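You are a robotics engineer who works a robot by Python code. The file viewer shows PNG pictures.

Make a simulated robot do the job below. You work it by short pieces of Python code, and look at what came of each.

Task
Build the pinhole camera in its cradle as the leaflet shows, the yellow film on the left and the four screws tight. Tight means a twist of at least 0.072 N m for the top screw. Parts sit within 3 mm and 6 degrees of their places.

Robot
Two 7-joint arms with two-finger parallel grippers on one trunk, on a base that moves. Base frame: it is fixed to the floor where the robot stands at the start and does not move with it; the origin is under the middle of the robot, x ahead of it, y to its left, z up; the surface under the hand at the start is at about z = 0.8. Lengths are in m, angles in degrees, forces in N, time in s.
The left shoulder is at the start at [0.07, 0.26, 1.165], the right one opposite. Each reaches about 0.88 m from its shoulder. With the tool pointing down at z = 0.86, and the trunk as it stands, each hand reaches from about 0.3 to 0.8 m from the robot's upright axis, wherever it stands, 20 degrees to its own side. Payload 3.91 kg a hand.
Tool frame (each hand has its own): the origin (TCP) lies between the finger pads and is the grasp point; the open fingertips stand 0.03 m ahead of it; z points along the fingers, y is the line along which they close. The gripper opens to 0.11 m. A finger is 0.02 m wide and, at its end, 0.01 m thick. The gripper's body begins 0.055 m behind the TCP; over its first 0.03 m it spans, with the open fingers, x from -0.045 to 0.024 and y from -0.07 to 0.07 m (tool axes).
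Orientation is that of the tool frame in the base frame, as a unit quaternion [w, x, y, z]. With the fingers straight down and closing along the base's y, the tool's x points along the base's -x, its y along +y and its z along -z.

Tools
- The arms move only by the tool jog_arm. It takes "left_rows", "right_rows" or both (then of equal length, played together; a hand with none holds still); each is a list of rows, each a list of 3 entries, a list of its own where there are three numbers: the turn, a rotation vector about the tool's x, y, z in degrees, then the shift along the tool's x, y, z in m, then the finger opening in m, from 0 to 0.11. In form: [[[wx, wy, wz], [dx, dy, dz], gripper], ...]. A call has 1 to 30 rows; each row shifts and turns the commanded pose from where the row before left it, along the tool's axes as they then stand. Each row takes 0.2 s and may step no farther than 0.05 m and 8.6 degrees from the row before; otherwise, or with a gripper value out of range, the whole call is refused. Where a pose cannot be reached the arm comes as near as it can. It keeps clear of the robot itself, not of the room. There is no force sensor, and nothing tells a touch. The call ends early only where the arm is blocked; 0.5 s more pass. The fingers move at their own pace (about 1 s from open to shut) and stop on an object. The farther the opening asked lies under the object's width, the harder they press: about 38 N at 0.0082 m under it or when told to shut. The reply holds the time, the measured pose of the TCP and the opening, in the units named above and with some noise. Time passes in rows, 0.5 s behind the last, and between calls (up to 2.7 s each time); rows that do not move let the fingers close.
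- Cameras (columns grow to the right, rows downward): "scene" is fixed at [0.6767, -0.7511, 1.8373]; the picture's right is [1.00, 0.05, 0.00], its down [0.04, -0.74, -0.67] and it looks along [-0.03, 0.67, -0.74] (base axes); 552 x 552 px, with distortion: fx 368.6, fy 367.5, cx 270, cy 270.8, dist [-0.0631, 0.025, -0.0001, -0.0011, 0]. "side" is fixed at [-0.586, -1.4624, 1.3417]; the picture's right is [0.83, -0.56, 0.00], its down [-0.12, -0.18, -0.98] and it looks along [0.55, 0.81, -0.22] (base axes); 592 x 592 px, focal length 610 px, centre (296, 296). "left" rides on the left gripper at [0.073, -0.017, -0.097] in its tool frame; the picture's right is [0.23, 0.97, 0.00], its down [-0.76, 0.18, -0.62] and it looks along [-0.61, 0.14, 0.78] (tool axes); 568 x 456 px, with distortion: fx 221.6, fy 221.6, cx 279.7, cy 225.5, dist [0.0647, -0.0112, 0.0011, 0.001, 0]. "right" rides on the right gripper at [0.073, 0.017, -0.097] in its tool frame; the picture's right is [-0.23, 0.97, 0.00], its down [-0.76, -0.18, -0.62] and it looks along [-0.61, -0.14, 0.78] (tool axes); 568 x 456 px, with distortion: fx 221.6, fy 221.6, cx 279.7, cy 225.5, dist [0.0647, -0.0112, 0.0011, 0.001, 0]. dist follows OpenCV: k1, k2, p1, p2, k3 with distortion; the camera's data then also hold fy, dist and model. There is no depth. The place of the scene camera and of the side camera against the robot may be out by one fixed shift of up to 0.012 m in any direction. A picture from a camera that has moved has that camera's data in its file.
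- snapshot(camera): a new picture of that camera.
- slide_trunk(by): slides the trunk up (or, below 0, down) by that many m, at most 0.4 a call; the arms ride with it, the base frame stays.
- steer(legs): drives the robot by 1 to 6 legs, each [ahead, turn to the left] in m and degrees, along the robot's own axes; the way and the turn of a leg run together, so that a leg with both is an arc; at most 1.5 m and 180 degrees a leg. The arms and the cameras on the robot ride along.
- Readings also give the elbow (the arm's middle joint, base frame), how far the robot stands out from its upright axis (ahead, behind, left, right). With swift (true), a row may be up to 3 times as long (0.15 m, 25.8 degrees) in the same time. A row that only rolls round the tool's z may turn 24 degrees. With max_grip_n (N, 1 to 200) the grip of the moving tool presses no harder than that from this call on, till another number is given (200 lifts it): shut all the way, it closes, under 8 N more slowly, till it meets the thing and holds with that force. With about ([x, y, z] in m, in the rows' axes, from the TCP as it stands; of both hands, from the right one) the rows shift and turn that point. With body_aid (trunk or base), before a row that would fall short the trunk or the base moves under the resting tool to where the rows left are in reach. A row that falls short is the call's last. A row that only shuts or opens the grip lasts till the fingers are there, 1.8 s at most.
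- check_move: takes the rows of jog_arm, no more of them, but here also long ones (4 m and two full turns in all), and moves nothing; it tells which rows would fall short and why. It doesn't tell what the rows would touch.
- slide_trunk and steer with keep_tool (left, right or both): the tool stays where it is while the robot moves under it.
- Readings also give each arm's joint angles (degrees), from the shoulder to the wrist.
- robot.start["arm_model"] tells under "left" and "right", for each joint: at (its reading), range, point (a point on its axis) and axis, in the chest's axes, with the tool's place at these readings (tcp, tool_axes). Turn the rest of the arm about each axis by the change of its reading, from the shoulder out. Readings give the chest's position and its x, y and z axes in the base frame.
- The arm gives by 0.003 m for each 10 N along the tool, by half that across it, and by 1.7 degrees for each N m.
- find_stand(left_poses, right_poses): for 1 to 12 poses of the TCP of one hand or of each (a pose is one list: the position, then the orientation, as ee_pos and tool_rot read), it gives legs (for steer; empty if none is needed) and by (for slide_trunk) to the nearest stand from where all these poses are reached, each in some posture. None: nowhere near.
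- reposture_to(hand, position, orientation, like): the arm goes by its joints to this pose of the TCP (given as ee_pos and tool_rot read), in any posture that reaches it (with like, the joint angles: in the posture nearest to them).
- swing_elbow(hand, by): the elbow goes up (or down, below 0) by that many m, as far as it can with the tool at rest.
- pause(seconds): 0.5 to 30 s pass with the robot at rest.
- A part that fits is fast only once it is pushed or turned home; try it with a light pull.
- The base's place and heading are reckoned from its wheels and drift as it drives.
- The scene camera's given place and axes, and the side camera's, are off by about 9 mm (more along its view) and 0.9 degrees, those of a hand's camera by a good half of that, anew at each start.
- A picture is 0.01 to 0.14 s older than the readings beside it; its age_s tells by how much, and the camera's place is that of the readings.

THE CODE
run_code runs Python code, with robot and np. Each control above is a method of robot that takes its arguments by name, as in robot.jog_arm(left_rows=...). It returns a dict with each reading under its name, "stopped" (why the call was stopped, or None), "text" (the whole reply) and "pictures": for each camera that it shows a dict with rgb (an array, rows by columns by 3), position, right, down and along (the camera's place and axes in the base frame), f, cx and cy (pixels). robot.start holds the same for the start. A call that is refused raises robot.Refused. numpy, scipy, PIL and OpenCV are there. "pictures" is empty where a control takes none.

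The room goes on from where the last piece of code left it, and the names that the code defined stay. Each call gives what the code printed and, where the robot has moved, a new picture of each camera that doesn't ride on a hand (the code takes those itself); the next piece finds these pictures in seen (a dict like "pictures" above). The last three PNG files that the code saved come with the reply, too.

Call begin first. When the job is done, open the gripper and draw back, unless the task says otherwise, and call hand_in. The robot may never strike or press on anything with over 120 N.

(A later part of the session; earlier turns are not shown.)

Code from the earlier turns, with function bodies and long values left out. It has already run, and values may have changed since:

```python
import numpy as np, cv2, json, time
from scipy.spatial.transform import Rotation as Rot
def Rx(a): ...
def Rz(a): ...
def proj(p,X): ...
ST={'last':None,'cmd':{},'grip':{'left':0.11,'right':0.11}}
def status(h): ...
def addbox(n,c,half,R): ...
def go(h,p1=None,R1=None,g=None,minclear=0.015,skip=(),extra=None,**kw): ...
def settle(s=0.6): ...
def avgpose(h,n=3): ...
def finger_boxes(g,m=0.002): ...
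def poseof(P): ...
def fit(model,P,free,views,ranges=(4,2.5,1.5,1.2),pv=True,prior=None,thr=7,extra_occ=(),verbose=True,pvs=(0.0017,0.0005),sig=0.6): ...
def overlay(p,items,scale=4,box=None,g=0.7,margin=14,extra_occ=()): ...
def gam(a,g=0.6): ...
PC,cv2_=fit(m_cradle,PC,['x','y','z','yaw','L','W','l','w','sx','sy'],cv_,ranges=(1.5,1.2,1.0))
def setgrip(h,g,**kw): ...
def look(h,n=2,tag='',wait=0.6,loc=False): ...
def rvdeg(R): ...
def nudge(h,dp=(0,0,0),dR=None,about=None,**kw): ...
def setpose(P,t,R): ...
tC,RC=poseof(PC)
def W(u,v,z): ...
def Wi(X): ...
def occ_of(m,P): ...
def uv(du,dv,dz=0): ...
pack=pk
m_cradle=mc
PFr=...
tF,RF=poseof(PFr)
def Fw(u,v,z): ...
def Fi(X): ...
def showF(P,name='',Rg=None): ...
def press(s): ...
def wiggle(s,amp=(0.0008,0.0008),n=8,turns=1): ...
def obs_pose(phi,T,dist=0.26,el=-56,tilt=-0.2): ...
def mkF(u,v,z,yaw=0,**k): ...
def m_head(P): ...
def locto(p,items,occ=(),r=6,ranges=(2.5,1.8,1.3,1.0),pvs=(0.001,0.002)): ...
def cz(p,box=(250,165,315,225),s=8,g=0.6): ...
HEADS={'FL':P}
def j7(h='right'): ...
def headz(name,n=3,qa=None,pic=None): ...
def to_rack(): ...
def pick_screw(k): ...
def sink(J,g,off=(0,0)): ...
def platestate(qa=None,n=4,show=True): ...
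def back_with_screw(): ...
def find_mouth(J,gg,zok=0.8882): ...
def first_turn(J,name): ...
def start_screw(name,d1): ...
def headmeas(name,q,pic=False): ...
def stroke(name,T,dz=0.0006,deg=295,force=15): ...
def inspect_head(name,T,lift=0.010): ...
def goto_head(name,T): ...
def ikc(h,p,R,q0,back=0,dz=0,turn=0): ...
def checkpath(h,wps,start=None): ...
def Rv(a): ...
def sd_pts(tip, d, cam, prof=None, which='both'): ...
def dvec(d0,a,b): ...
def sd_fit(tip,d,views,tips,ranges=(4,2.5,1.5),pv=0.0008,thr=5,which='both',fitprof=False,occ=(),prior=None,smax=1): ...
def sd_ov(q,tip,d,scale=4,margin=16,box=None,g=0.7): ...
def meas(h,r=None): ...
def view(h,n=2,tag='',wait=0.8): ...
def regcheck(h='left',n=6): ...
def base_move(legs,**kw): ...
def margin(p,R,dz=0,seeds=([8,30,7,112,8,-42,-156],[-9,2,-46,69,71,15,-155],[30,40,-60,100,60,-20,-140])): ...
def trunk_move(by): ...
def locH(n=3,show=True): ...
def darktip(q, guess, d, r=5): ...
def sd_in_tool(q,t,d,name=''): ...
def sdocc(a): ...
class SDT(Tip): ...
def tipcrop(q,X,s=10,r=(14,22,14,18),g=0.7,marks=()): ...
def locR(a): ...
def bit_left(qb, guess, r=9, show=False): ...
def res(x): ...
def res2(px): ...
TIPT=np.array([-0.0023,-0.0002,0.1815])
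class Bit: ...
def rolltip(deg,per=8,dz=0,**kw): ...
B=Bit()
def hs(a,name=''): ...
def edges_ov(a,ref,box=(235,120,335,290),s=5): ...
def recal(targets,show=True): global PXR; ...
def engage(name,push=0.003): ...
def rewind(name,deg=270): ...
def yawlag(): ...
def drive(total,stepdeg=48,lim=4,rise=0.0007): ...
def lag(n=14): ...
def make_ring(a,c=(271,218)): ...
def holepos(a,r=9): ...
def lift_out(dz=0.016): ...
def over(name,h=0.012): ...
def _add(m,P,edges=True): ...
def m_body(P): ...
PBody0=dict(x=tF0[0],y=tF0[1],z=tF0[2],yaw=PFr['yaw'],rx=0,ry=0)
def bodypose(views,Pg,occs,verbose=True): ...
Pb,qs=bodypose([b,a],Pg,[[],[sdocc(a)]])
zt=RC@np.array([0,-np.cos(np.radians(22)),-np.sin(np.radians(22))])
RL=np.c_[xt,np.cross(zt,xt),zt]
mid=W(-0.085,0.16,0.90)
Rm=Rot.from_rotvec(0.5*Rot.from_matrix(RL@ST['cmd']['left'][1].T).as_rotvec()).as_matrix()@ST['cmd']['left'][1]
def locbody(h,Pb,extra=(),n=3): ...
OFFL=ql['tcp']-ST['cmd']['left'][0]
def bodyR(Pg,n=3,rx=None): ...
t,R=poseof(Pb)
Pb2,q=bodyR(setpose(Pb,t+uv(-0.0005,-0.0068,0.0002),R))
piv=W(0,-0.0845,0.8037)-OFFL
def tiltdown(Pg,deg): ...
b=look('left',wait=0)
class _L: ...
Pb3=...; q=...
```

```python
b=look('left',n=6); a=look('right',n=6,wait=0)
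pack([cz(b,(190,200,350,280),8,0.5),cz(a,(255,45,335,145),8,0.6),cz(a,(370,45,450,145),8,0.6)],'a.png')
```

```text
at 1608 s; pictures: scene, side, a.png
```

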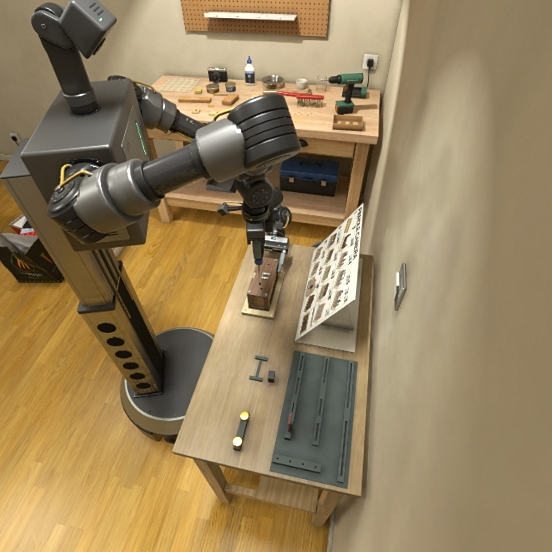

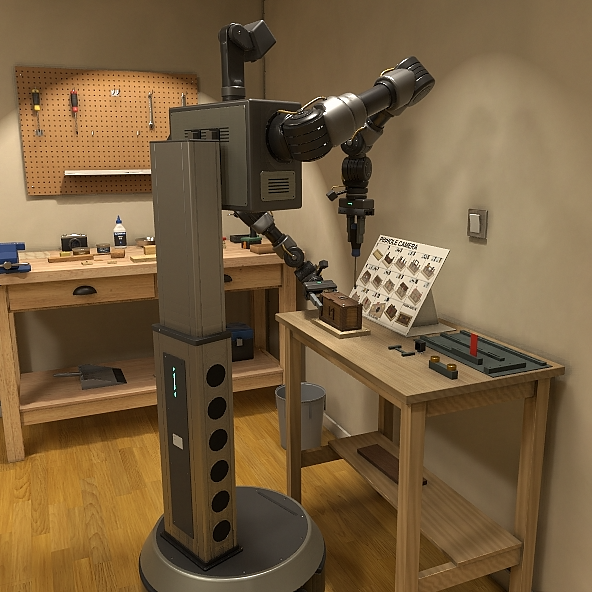

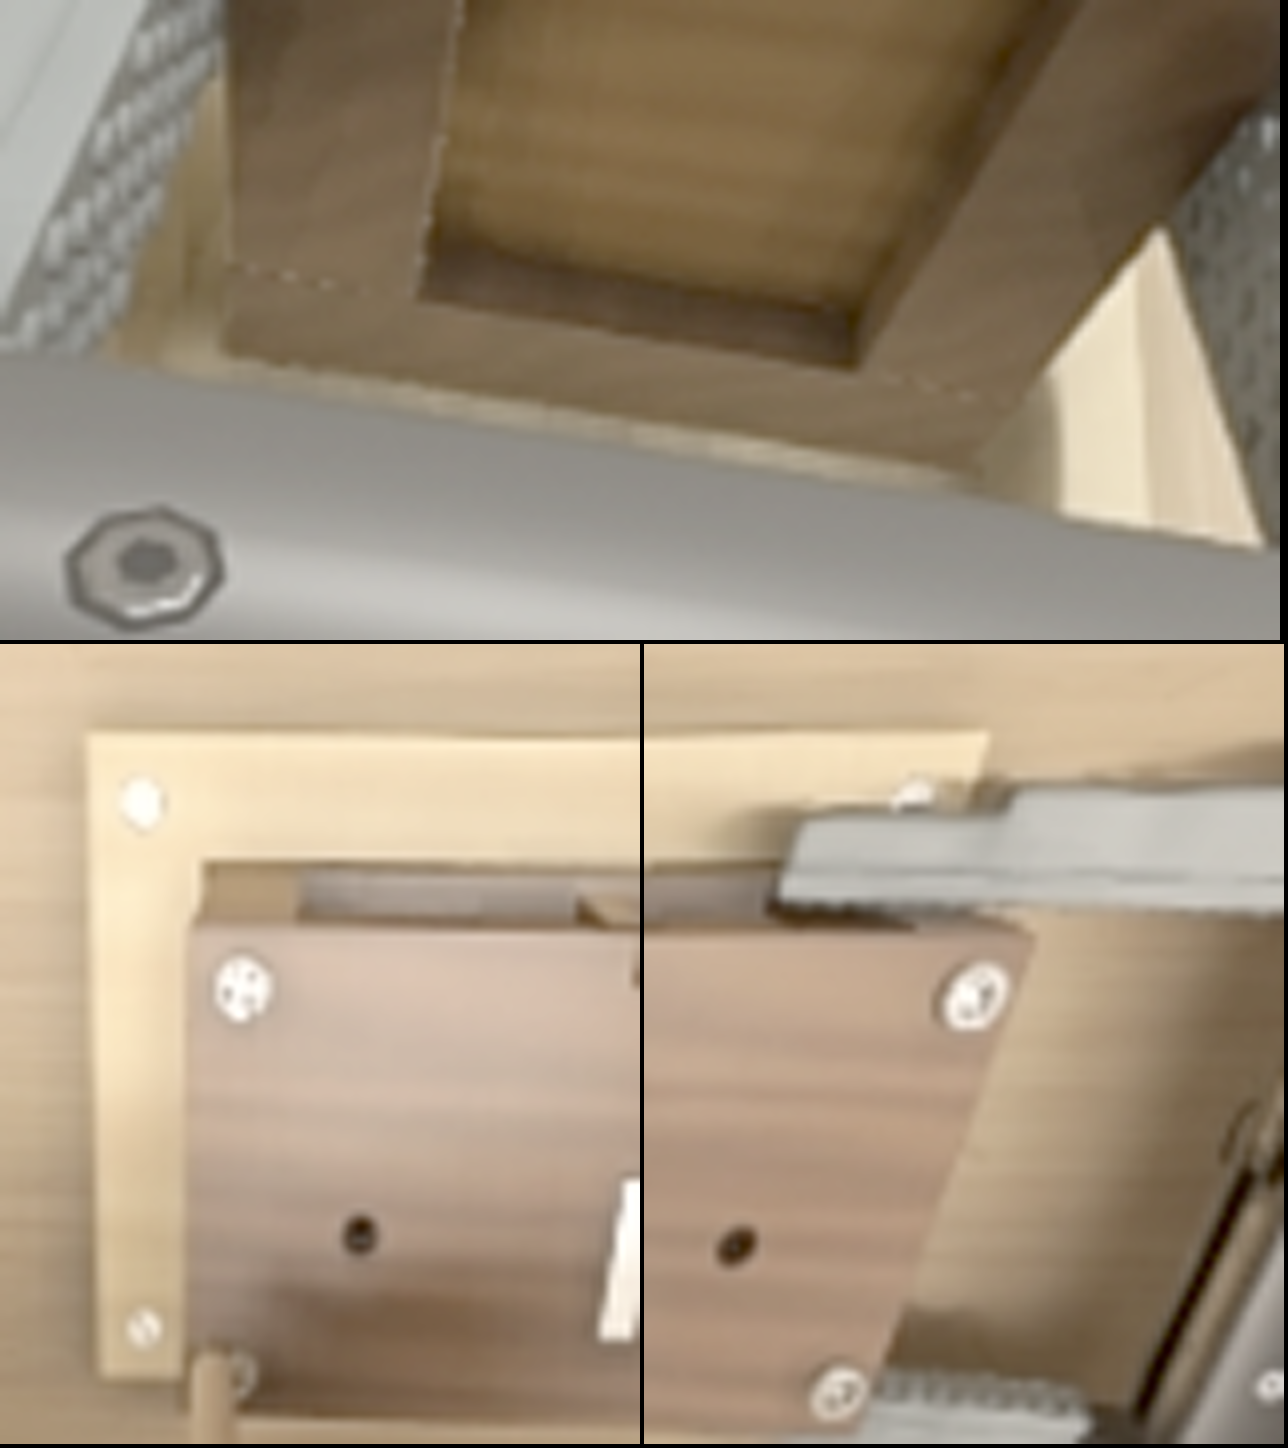

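```python
def lstate():
    p,R=avgpose('left',4); print('left err',((p-ST['cmd']['left'][0])@RC*1000).round(2),'z',round(p[2]*1000,1)); return (p-ST['cmd']['left'][0])@RC
lstate()
for k in range(2):
    Pb3,q=tiltdown(Pb3,0.45); e=lstate()
    if e[2]>0.003: break
```

```text
left err [ 0.67 -0.9   1.17] z 872.0
body [  0.     0.3  808.15] rot [ 2.58  0.18 -0.04] left bottom edge [  0.1  84.4 811.9] right [ -0.1 -83.8 804.4]
left err [ 0.66 -1.44  2.36] z 871.8
body [  0.05  -0.16 807.52] rot [ 2.31  0.18 -0.08] left bottom edge [  0.2  83.9 810.9] right [ -0.1 -84.2 804.1]
left err [ 1.47 -1.08  2.7 ] z 870.8
at 1616 s; pictures: scene, side
```

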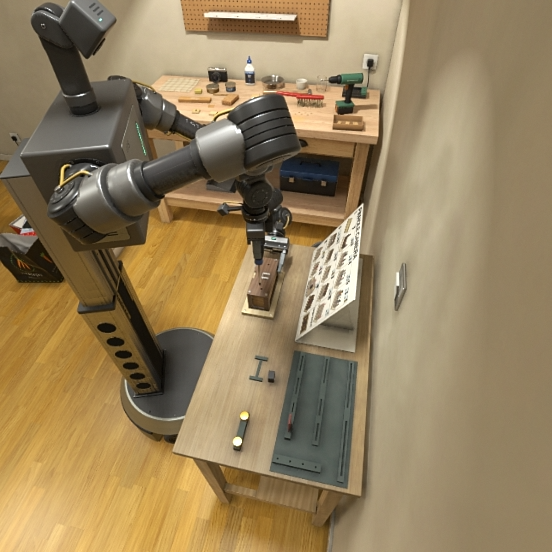

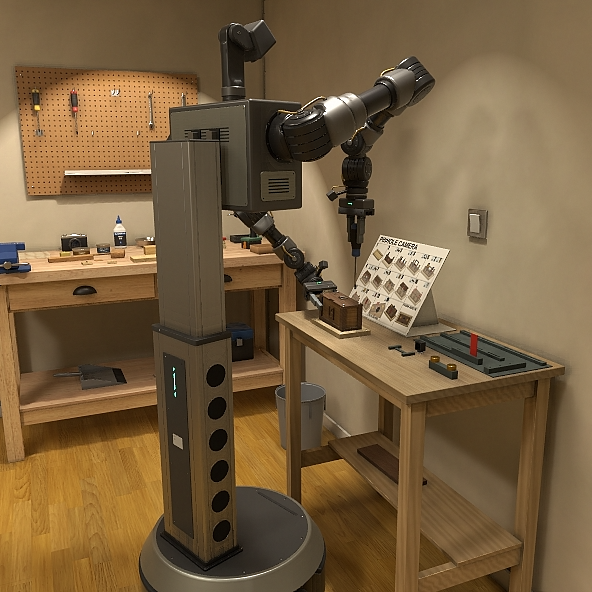

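```python
nudge('left',uv(0.0018,0.0003,0),step=0.001); e=lstate(); Pb3,q=bodyR(Pb3)
for k in range(3):
    rx=(rvdeg(poseof(Pb3)[1]@RC.T)@RC)[0]
    if e[2]>0.0028: break
    Pb3,q=tiltdown(Pb3,0.4); e=lstate()
```

```text
left err [ 0.05 -1.36  2.7 ] z 870.8
body [  0.29   0.07 807.47] rot [ 2.46  0.18 -0.15] left bottom edge [  0.5  84.1 811.1] right [  0.1 -84.  803.9]
body [  0.41  -0.03 807.21] rot [ 2.36  0.17 -0.22] left bottom edge [  0.7  84.  810.7] right [  0.1 -84.1 803.7]
left err [-1.71 -1.32  4.4 ] z 871.3
at 1622 s; pictures: scene, side
```

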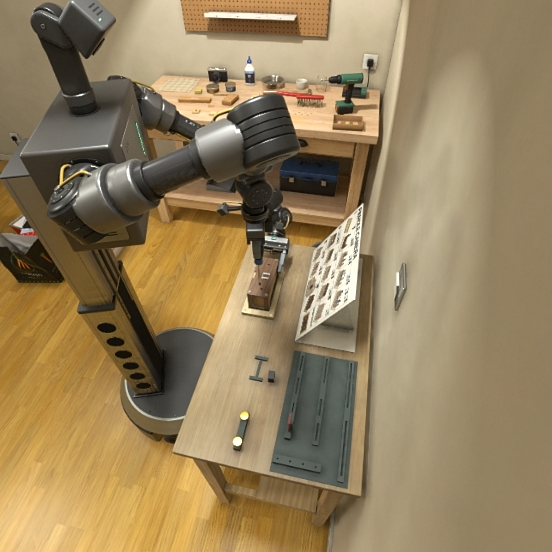

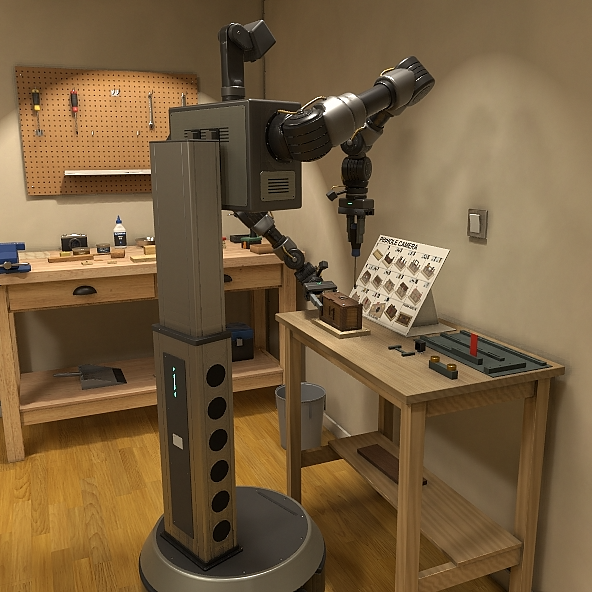

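```python
dR=Rot.from_rotvec(RC[:,0]*1.25,degrees=True).as_matrix(); nudge('left',(0,0,0),dR,about=piv,step=0.0015); lstate()
setgrip('left',0.1); settle(0.5)
nudge('left',-zt*0.05,step=0.015)
b1=look('left',n=6); a=look('right',n=6,wait=0)
Pb5,qs=bodypose([b1,a],Pb3,[[],[sdocc(a)]])
pack([cz(b1,(190,170,350,260),8,0.5),overlay(qs[0],[(m_body,Pb5),(m_cradle,PC)],3)],'a.png')
```

```text
left err [-1.71 -0.12  0.76] z 871.4
fit n [682, 522] med px 0.224
  x=608.05(0.09)  y=67.20(0.08)  z=807.79(0.04)  yaw=-10.30(0.04)  rx=2.89(0.03)  ry=0.24(0.06)
body vs cradle [  0.45   0.79 807.79] rot [ 2.89  0.24 -0.1 ]
   FL [-35.8  84.9 812.2]   BL [ 37.   84.8 811.9]   FR [-36.1 -83.2 803.7]   BR [ 36.7 -83.3 803.4]
at 1629 s; pictures: scene, side, a.png
```

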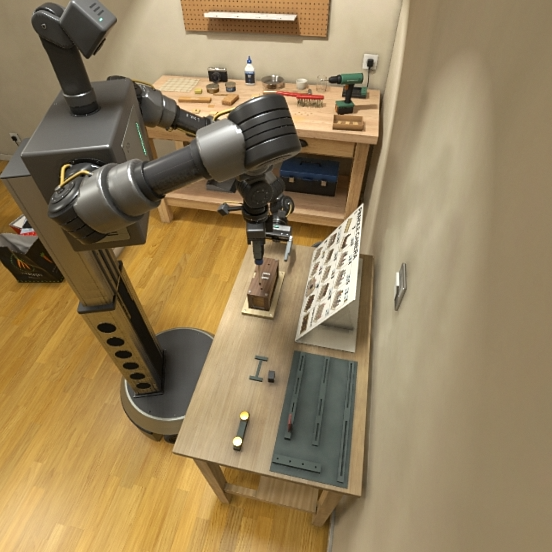

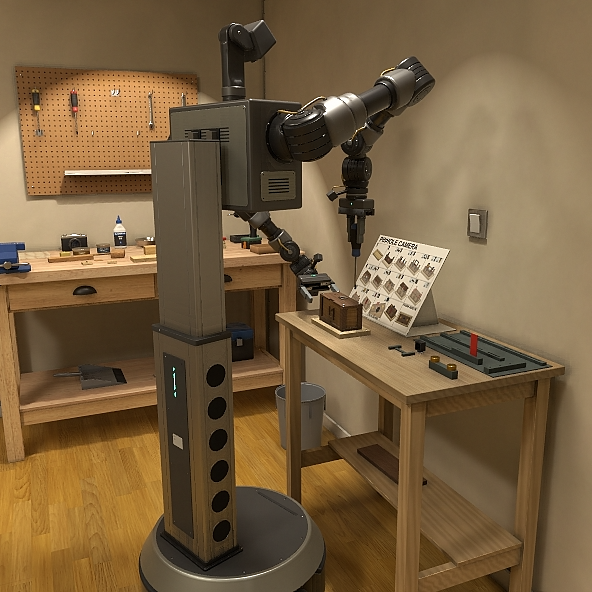

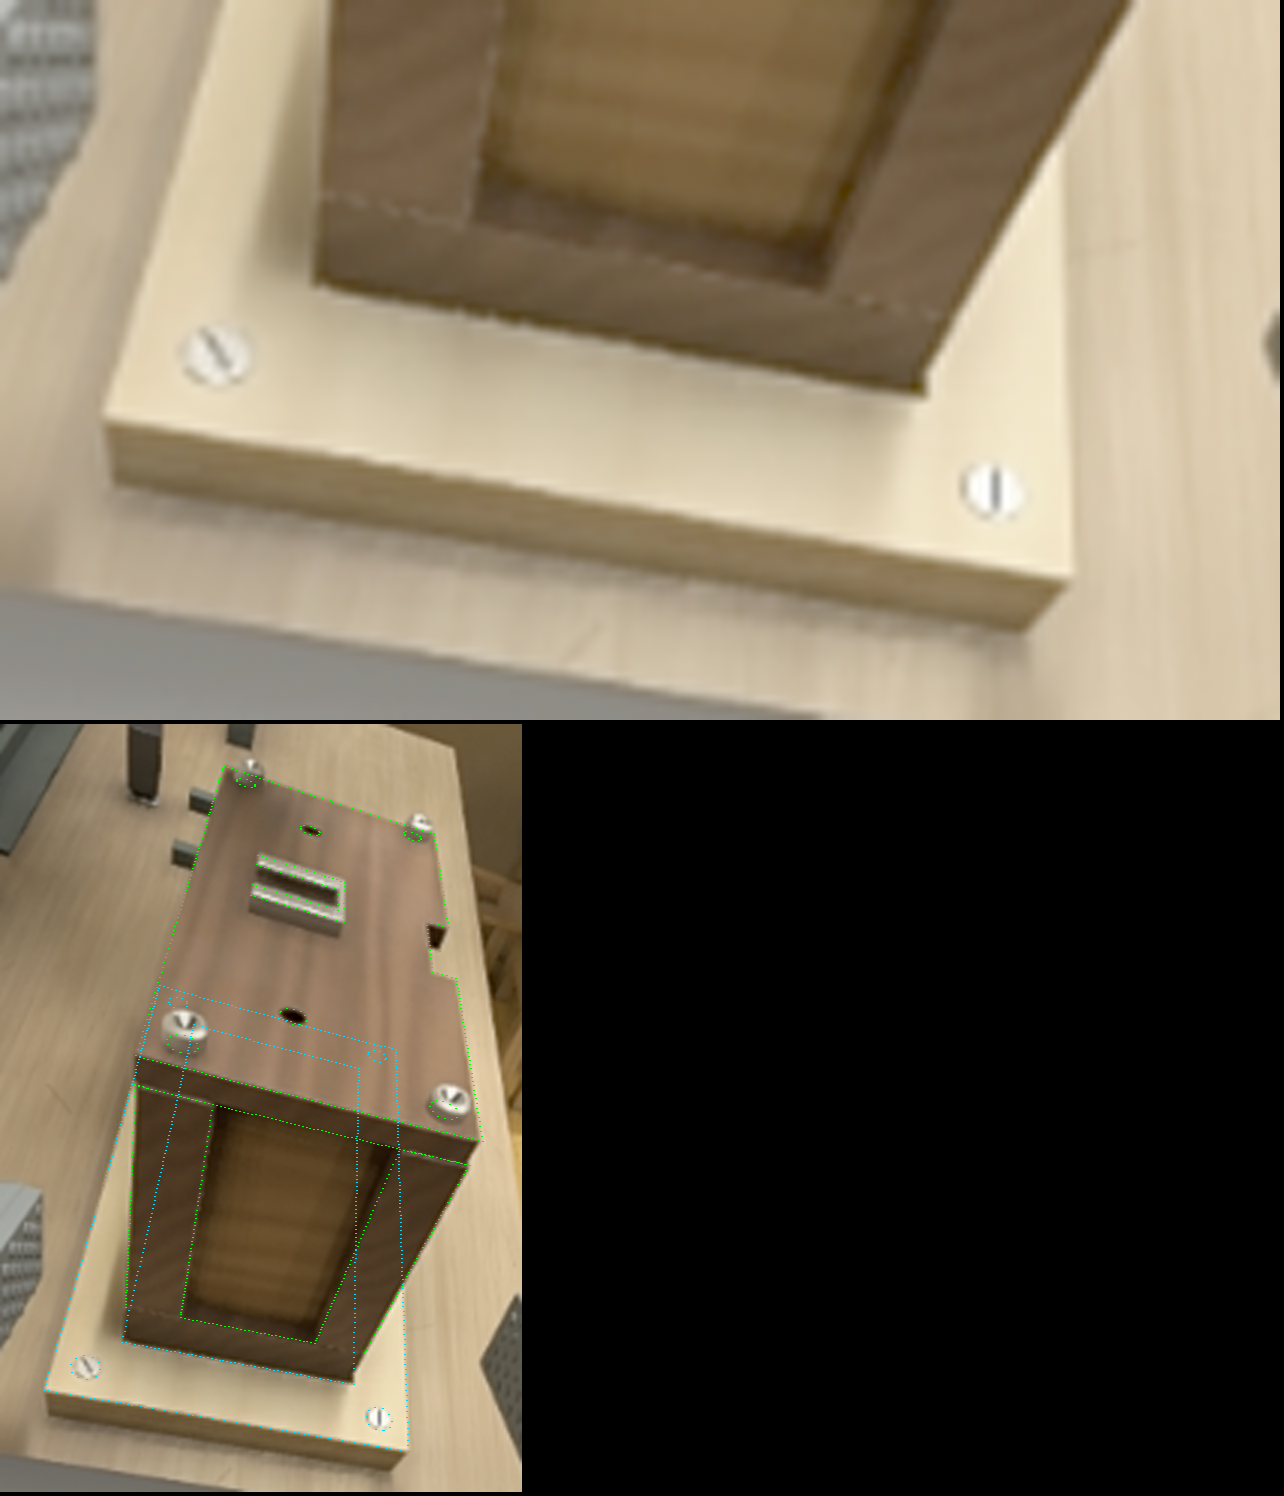

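```python
ql=locbody('left',Pb5)
goalL=W(0.0009,0.086,0.869)
dR=RL@ST['cmd']['left'][1].T; nudge('left',goalL-zt*0.01-ql['tcp'],dR,step=0.015); ql=locbody('left',Pb5)
nudge('left',goalL-ql['tcp'],step=0.005); ql=locbody('left',Pb5)
if abs((Wi(ql['tcp'])-Wi(goalL))[0])>0.0005: nudge('left',(goalL-ql['tcp'])*0.8,step=0.003); ql=locbody('left',Pb5)
OFFL=ql['tcp']-ST['cmd']['left'][0]; e0=lstate()
setgrip('left',0.08); o=setgrip('left',0.0,max_grip_n=8); lstate()
nudge('left',uv(-0.0004,0,0.002),step=0.001); nudge('left',uv(0,-0.003,0),step=0.001); lstate(); Pb6,q=bodyR(Pb5)
nudge('left',uv(0,0.0004,-0.0045),step=0.001); e=lstate(); t,R=poseof(Pb6); Pb7,q=bodyR(setpose(Pb6,t+[0,0,-0.002],R@Rx(-1.3)))
```

```text
left tcp W [  0.7 134.6 885.8] vis-cmd [ 0.7  1.3 -3.6] rot [ 0.15  0.34 -0.43] 0.67
left tcp W [  1.1  94.  872.8] vis-cmd [ 0.9  0.1 -3.5] rot [ 0.    0.03 -0.35] 0.67
left tcp W [  1.3  86.1 869.1] vis-cmd [ 1.3  0.2 -3.4] rot [ 0.05  0.02 -0.27] 0.64
left err [-0.99  0.16 -0.39] z 872.1
left err [-1.64 -0.75  0.01] z 872.5
left err [0.32 0.91 0.81] z 875.3
body [  0.94  -0.99 808.7 ] rot [ 3.36  0.23 -0.3 ] left bottom edge [  1.4  83.  813.6] right [  0.5 -85.  803.8]
left err [-1.54  0.68 -0.29] z 869.7
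body [  0.41  -1.41 805.87] rot [ 1.85  0.24 -0.1 ] left bottom edge [  0.6  82.7 808.6] right [  0.3 -85.5 803.1]
at 1648 s; pictures: scene, side
```

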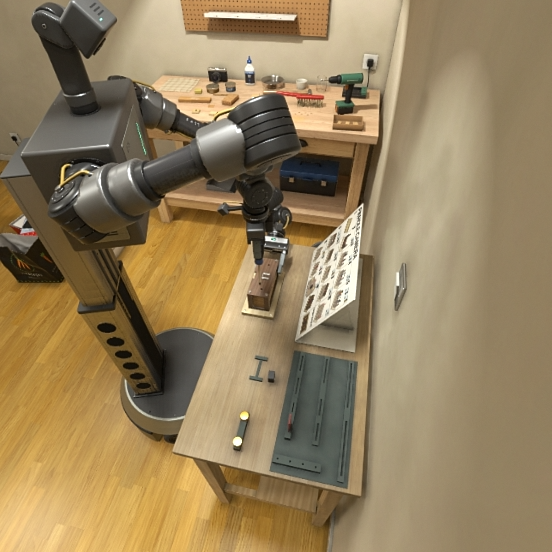

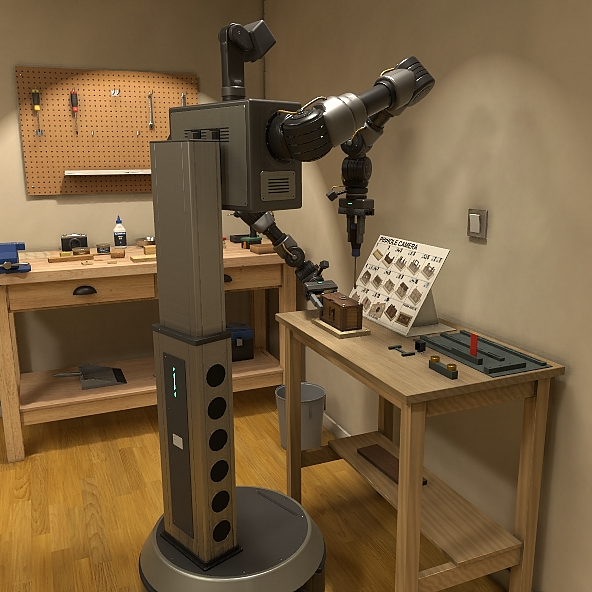

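```python
piv=W(0,-0.0845,0.8037)-OFFL
Pb8,q=tiltdown(Pb7,1.0); e=lstate()
nudge('left',uv(0,0.0008,0)); Pb9,q=tiltdown(Pb8,0.9); e=lstate()
setgrip('left',0.1); settle(0.5); nudge('left',-zt*0.05,step=0.015)
b1=look('left',n=6); a=look('right',n=6,wait=0)
Pb10,qs=bodypose([b1,a],PBody0,[[],[sdocc(a)]])
pack([cz(b1,(190,170,350,260),6,0.5),overlay(qs[0],[(m_body,Pb10),(m_cradle,PC)],3)],'a.png')
```

```text
body [  0.57  -1.84 804.53] rot [ 0.93  0.24 -0.05] left bottom edge [  0.6  82.3 805.9] right [  0.5 -86.  803.2]
left err [0.54 0.49 2.05] z 869.1
body [  0.43  -2.16 802.1 ] rot [-0.09  0.24  0.02] left bottom edge [  0.4  82.  802. ] right [  0.5 -86.3 802.2]
left err [-0.03  0.8   0.22] z 864.6
fit n [678, 598] med px 0.216
  x=608.02(0.09)  y=65.35(0.07)  z=803.78(0.04)  yaw=-10.19(0.04)  rx=0.05(0.03)  ry=0.15(0.06)
body vs cradle [  0.75  -1.03 803.78] rot [0.05 0.15 0.01]
   FL [-35.6  83.1 803.9]   BL [ 37.1  83.1 803.8]   FR [-35.6 -85.2 803.8]   BR [ 37.1 -85.2 803.6]
at 1659 s; pictures: scene, side, a.png
```

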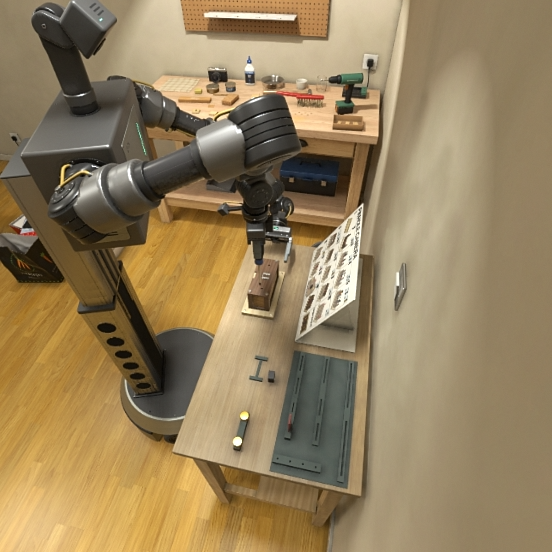

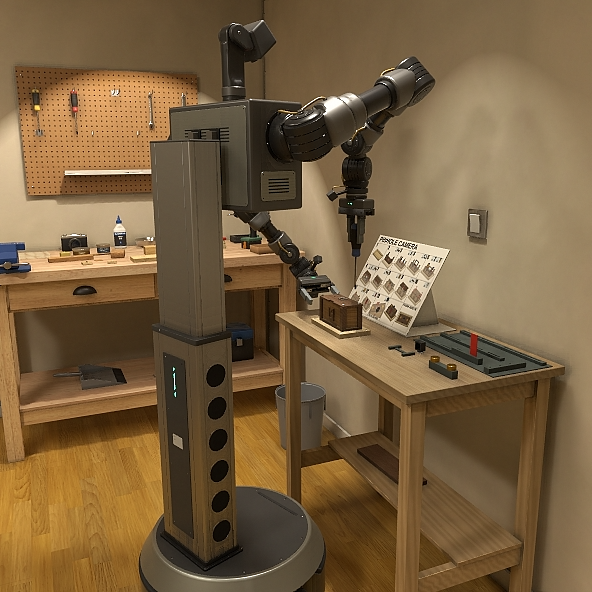

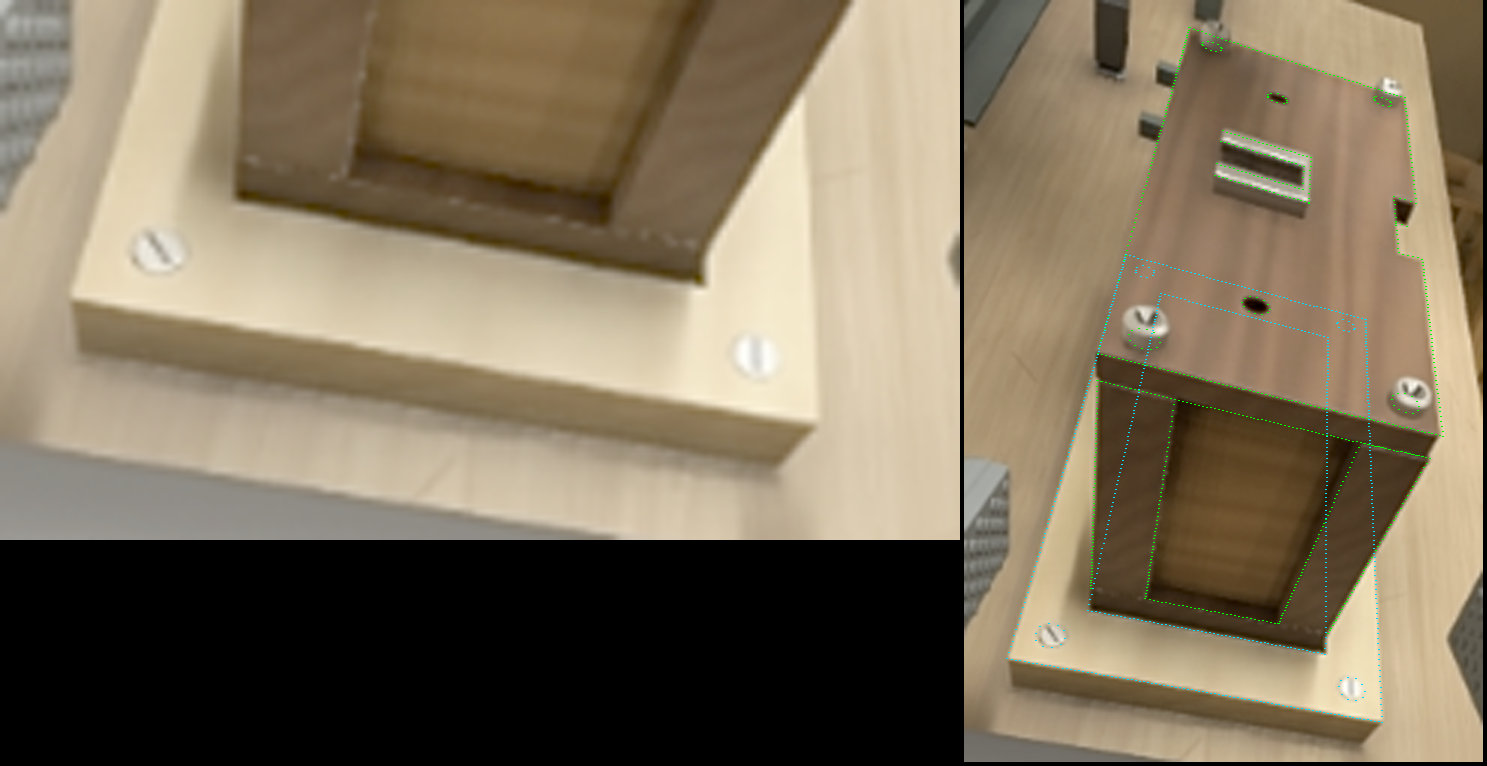

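```python
addbox('frame',Fw(0,0,0.85),(0.037,0.085,0.052),RF)
pp,RR=obs_pose(52,Fw(0,0.04,0.895),0.22,-86)
nudge('left',-zt*0.015); go('left',mid,Rm,g=0.1,quiet=True,step=0.025,minclear=0.01); go('left',pp,RR,quiet=True,step=0.025,minclear=0.012); OBSL=(pp,RR)
TIPT[:]=[-0.003,0,0.178]; PXR=np.array([281.0,133.0])
tc=B.tipcmd(); print(Fi(tc))
nudge('right',np.r_[(Fw(-0.015,0.06,0)-tc)[:2],0],step=0.02); nudge('right',(0,0,0.917-0.005-tc[2]),step=0.008)
D=recal([None,-60,30,-150]); B.hist=[]; B.meas()
pack(B.pics()+[cz(B.a,(235,110,335,290),3,0.4)],'a.png')
```

```text
[ 0.0056 -0.076   0.9405]
PXR [281.04 131.69] max res 0.26 z [179.2 179.6 179.2 179.1] TIPT [ -2.47  -0.16 179.21]
 tip [-13.6   56.7  915.78] res 0.02 vis-cmd [ 1.84 -2.5   5.  ] tilt [-0.16  0.69] w 3.3 J7 -143.1 open 0.0293
at 1673 s; pictures: scene, side, a.png
```

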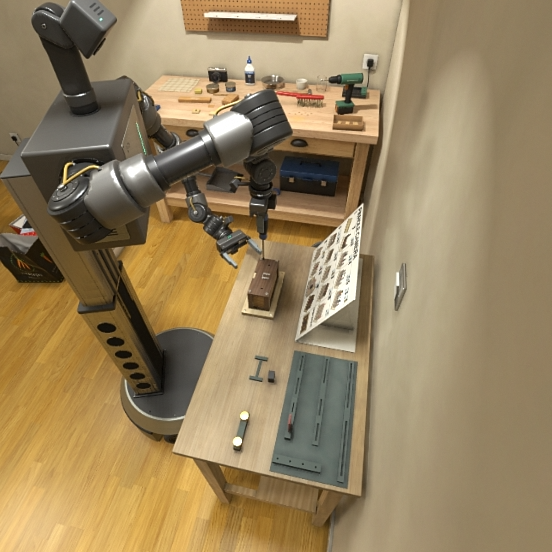

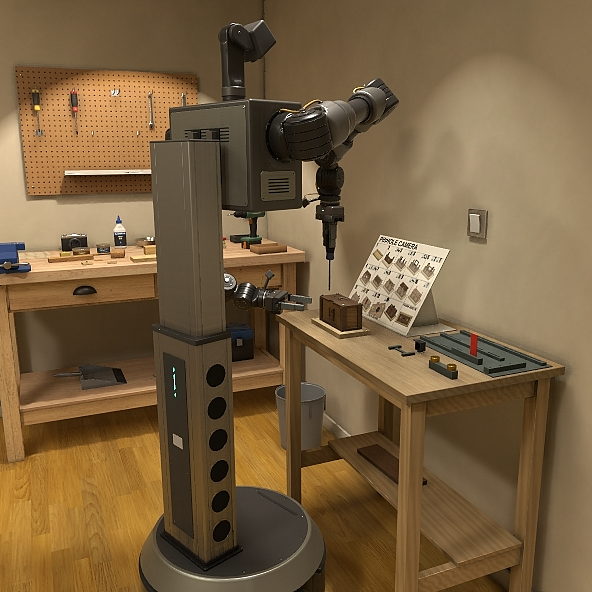

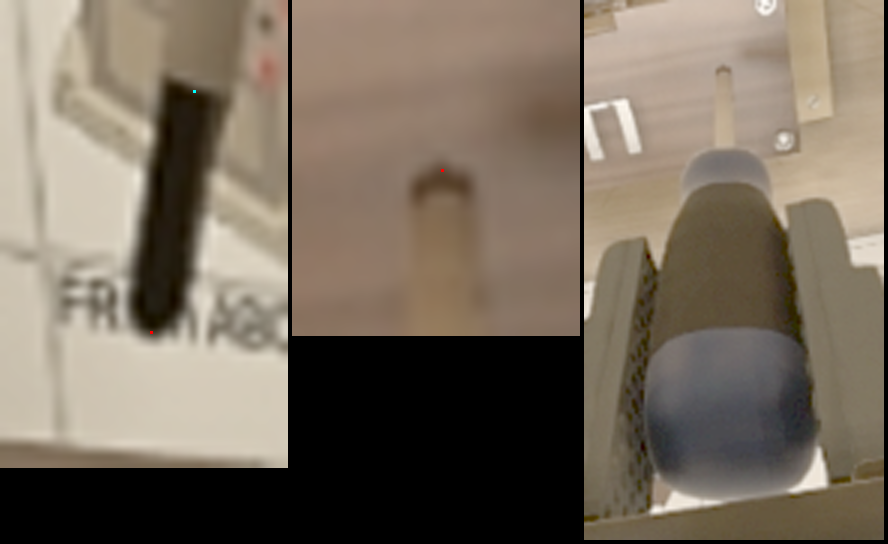

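```python
def patchshift(ref,cur,X,r=9):
    c=proj(ref,X).round().astype(int); A=ref['rgb'][c[1]-r:c[1]+r+1,c[0]-r:c[0]+r+1].astype(np.float32); Bm=cur['rgb'][c[1]-r-12:c[1]+r+13,c[0]-r-12:c[0]+r+13].astype(np.float32)
    M=cv2.matchTemplate(cv2.resize(Bm,None,fx=4,fy=4,interpolation=cv2.INTER_CUBIC),cv2.resize(A,None,fx=4,fy=4,interpolation=cv2.INTER_CUBIC),cv2.TM_CCOEFF_NORMED); j,i=np.unravel_index(M.argmax(),M.shape)
    return np.array([i/4-12,j/4-12])
def bodyshift(ref):
    cur=look('left',n=2,wait=0.5); s=[patchshift(ref,cur,Fw(*x)) for x in[(-0.0364,0.076,0.885),(-0.0364,-0.076,0.885),(0.028,0.0842,0.885)]]
    print('   body shift px',np.round(s,1).tolist()); return max(-x[1] for x in s)
def drive(total,stepdeg=48,lim=0.0009,rise=0.0008,o0=None):
    done=0; zmin=B.e[2]; o0=ST['last']['right_opening'] if o0 is None else o0
    while done<total-1 and j7()<167-stepdeg:
        rolltip(stepdeg,dz=0.0008*stepdeg/360); done+=stepdeg; B.meas(show=False); o=ST['last']['right_opening']
        print('turned %d J7 %.0f tip %s res %.1f press %.2f open %.1f'%(done,j7(),(B.e*1000).round(2),B.res,press(B)*1000,o*1000))
        if o-o0>lim: print('HANDLE TURNS IN THE FINGERS'); return done,'slip'
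        if B.e[2]>zmin+rise: print('BIT RODE UP'); return done,'cam'
        zmin=min(zmin,B.e[2])
    return done,None
def free_bit(unwind=0):
    ref=B.qb
    if unwind: rolltip(-unwind,per=2); B.meas()
    pr=max(press(B),0); nudge('right',(0,0,pr+0.0005),step=0.0015); up=bodyshift(ref)
    for k in range(2):
        if up>1.3: break
        nudge('right',(0,0,0.002),step=0.001); up=bodyshift(ref)
    if up>1.3:
        nudge('right',(0,0,-0.004),step=0.001); print('BODY LIFTS: bit is stuck, went back down'); return False
    setgrip('right',0.0,max_grip_n=25); nudge('right',(0,0,0.006),step=0.003); up=bodyshift(ref)
    if up>1.3: nudge('right',(0,0,-0.009),step=0.001); print('BODY LIFTS: bit is stuck, went back down'); return False
    return True
HEADS['BL']=mkF(0.0278,0.0765,0.8994,r=0.00435,hh=0.0038,rs=0.0024,Ls=0.0148)
over('BL'); B.hist=[]; B.meas(n=3)
P,_=fit(m_head,HEADS['BL'],['x','y','z'],[B.q,B.qb],pv=False,extra_occ=[sdocc(B.q)],ranges=(1.5,1.2,1),thr=4,prior=dict(x=0.0004,y=0.0004,z=0.0005)); showF(P); HEADS['BL']=P
ims=[overlay(x,[(m_head,P)],12,margin=10) for x in(B.q,B.qb)]
ok=engage('BL',push=0.0027)
if ok:
    setgrip('right',0.0,max_grip_n=5); B.meas(); print(drive(320,40))
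pack(ims+B.pics('BL')+[cz(B.a,(235,160,335,280),4,0.4)],'a.png')
```

```text
tip [ 28.21  77.08 911.19] res 0.14 vis-cmd [ 2.25 -1.92  5.19] tilt [0.36 0.38] w 3.7 J7 -150.1 open 0.0293
fit n [20, 27] med px 0.381
  x=648.52(0.25)  y=137.22(0.21)  z=898.88(0.17)
 F u,v,z mm [ 27.89  76.45 898.88] rot [0. 0. 0.]
 tip [ 27.78  76.38 900.32] res 0.11 vis-cmd [ 2.14 -1.98  4.63] tilt [0.4  0.34] w 3.8 J7 -150.3 open 0.0293
 tip [ 27.75  76.68 897.58] res 0.05 vis-cmd [ 2.06 -1.72  5.1 ] tilt [0.42 0.35] w 3.8 J7 -150.4 open 0.0293
   press 0.20
 tip [ 27.69  76.68 897.47] res 0.15 vis-cmd [ 1.99 -1.72  9.2 ] tilt [0.36 0.23] w 3.8 J7 -150.5 open 0.0293
   press 4.29
 tip [ 27.91  76.76 897.37] res 0.39 vis-cmd [ 2.22 -1.64  9.1 ] tilt [0.4  0.13] w 3.9 J7 -150.4 open 0.0296
turned 40 J7 -114 tip [ 27.64  76.15 896.42] res 0.5 press 3.33 open 29.6
turned 80 J7 -78 tip [ 28.02  76.26 896.31] res 0.1 press 3.30 open 29.6
turned 120 J7 -41 tip [ 28.    76.1  896.08] res 0.3 press 3.17 open 29.5
turned 160 J7 -0 tip [ 28.11  76.3  895.93] res 0.1 press 3.10 open 29.6
turned 200 J7 39 tip [ 28.81  75.83 895.71] res 0.2 press 2.97 open 29.6
turned 240 J7 80 tip [ 28.15  75.74 897.16] res 0.8 press 4.52 open 29.6
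BIT RODE UP
(240, 'cam')
at 1692 s; pictures: scene, side, a.png
```

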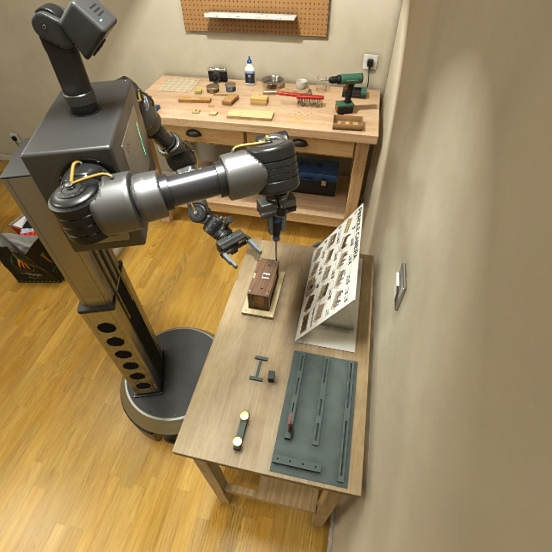

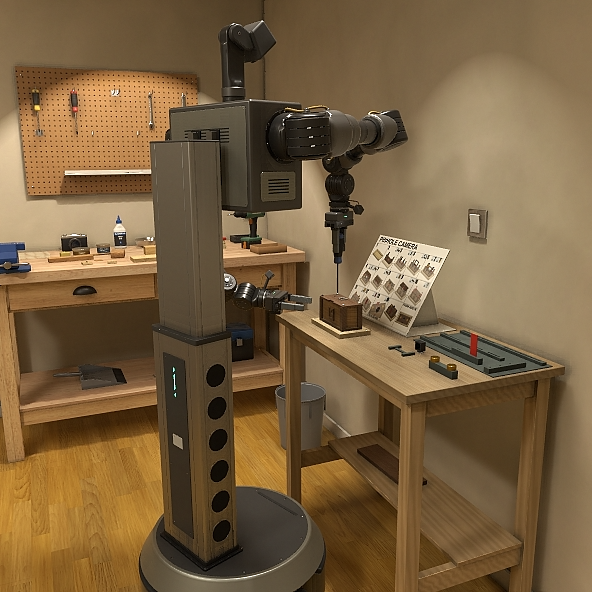

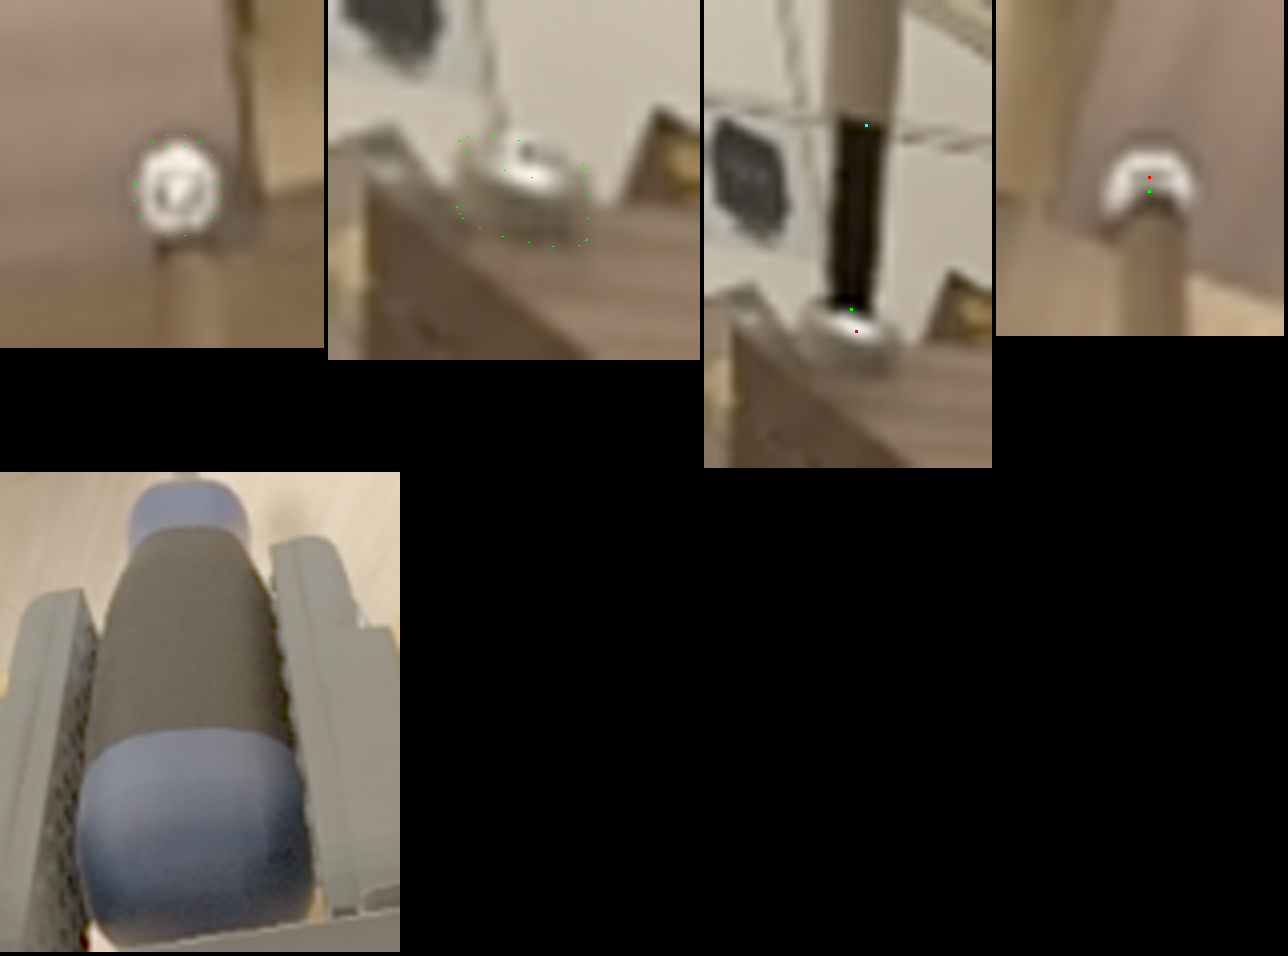

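```python
import inspect, time
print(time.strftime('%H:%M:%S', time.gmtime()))
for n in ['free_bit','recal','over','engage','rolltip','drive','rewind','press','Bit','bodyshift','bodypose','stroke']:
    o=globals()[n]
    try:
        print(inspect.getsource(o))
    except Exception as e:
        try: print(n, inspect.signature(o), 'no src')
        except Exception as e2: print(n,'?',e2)
status()
```

```text
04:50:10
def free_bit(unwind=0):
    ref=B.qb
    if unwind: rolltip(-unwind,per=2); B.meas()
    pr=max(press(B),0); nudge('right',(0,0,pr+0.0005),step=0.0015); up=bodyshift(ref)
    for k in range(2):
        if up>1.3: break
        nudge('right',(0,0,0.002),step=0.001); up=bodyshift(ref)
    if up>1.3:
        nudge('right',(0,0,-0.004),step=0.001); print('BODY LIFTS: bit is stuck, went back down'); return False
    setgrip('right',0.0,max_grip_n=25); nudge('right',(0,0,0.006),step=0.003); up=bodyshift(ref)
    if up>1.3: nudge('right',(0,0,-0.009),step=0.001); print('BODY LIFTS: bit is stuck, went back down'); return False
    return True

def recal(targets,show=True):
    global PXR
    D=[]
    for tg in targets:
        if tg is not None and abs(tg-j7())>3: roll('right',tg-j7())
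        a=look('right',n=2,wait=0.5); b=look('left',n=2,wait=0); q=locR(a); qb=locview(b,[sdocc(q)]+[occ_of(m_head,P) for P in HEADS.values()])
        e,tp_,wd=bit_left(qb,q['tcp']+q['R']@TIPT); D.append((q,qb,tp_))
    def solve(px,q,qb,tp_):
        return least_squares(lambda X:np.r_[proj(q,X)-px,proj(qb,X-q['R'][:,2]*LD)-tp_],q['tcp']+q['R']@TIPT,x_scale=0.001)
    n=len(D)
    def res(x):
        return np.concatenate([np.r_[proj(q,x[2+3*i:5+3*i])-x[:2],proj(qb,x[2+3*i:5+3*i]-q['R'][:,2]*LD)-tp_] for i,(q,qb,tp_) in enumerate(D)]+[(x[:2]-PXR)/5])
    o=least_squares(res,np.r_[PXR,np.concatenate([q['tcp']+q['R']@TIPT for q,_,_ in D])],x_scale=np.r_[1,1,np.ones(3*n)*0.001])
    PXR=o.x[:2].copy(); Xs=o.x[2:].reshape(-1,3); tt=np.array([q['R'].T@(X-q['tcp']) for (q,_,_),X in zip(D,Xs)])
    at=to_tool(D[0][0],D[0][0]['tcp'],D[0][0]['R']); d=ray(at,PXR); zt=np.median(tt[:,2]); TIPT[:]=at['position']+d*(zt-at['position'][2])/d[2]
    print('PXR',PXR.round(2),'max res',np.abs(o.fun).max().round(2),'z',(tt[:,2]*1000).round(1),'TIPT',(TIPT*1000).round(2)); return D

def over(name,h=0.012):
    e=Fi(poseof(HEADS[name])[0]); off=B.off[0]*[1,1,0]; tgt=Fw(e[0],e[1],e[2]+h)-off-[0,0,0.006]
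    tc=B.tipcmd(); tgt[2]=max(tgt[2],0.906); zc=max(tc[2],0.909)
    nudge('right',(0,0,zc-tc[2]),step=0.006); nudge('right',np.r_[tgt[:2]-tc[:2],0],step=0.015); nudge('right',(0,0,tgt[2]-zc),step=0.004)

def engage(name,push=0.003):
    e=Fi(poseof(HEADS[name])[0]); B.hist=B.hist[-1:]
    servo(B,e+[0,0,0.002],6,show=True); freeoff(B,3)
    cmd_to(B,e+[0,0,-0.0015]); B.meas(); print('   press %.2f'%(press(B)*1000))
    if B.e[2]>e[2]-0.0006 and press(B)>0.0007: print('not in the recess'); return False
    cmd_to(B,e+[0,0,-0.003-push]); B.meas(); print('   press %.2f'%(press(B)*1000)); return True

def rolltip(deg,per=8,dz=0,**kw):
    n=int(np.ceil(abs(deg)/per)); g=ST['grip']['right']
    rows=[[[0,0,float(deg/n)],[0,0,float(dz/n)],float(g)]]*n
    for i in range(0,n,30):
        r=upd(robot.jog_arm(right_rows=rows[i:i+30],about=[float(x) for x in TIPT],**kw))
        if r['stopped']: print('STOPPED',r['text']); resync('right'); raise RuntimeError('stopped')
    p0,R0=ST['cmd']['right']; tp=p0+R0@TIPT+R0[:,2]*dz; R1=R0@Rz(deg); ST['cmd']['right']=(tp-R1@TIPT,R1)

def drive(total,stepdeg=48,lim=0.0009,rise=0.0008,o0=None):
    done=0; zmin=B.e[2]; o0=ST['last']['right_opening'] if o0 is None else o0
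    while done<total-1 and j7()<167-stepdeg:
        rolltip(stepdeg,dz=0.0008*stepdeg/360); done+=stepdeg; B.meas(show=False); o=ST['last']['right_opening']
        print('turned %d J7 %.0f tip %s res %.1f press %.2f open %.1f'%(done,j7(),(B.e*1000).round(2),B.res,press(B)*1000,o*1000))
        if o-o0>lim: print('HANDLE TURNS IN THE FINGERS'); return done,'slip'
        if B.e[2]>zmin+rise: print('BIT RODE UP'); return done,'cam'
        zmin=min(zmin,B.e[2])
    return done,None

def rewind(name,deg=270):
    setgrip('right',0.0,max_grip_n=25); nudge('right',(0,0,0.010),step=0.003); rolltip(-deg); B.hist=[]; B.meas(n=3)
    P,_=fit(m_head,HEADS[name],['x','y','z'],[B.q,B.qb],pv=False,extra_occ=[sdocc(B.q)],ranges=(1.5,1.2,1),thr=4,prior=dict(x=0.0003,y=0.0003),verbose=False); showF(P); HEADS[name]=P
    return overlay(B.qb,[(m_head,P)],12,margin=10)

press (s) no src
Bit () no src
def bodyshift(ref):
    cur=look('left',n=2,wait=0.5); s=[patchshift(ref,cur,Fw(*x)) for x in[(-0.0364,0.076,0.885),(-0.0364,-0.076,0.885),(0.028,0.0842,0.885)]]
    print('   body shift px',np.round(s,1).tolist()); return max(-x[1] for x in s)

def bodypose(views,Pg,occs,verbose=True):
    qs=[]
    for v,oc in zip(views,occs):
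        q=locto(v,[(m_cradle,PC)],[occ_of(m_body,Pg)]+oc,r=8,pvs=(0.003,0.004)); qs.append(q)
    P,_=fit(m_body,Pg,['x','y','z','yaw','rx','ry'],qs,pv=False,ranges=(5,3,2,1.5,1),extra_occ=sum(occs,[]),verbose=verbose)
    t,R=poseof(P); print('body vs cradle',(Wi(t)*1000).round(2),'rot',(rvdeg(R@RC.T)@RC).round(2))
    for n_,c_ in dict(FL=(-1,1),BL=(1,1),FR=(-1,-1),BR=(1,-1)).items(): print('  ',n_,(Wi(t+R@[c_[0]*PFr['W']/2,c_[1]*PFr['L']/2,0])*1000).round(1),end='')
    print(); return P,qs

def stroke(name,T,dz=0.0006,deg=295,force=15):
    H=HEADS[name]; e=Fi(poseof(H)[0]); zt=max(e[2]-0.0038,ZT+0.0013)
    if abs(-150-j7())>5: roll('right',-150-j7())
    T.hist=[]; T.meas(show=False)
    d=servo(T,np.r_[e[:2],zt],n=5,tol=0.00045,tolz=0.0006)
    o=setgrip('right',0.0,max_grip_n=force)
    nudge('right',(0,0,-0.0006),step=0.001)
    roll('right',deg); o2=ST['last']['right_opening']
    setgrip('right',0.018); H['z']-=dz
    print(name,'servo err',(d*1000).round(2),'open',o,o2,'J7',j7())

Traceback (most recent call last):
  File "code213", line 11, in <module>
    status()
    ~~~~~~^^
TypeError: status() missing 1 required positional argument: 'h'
at 1692 s; pictures: none, as the robot has not moved
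```

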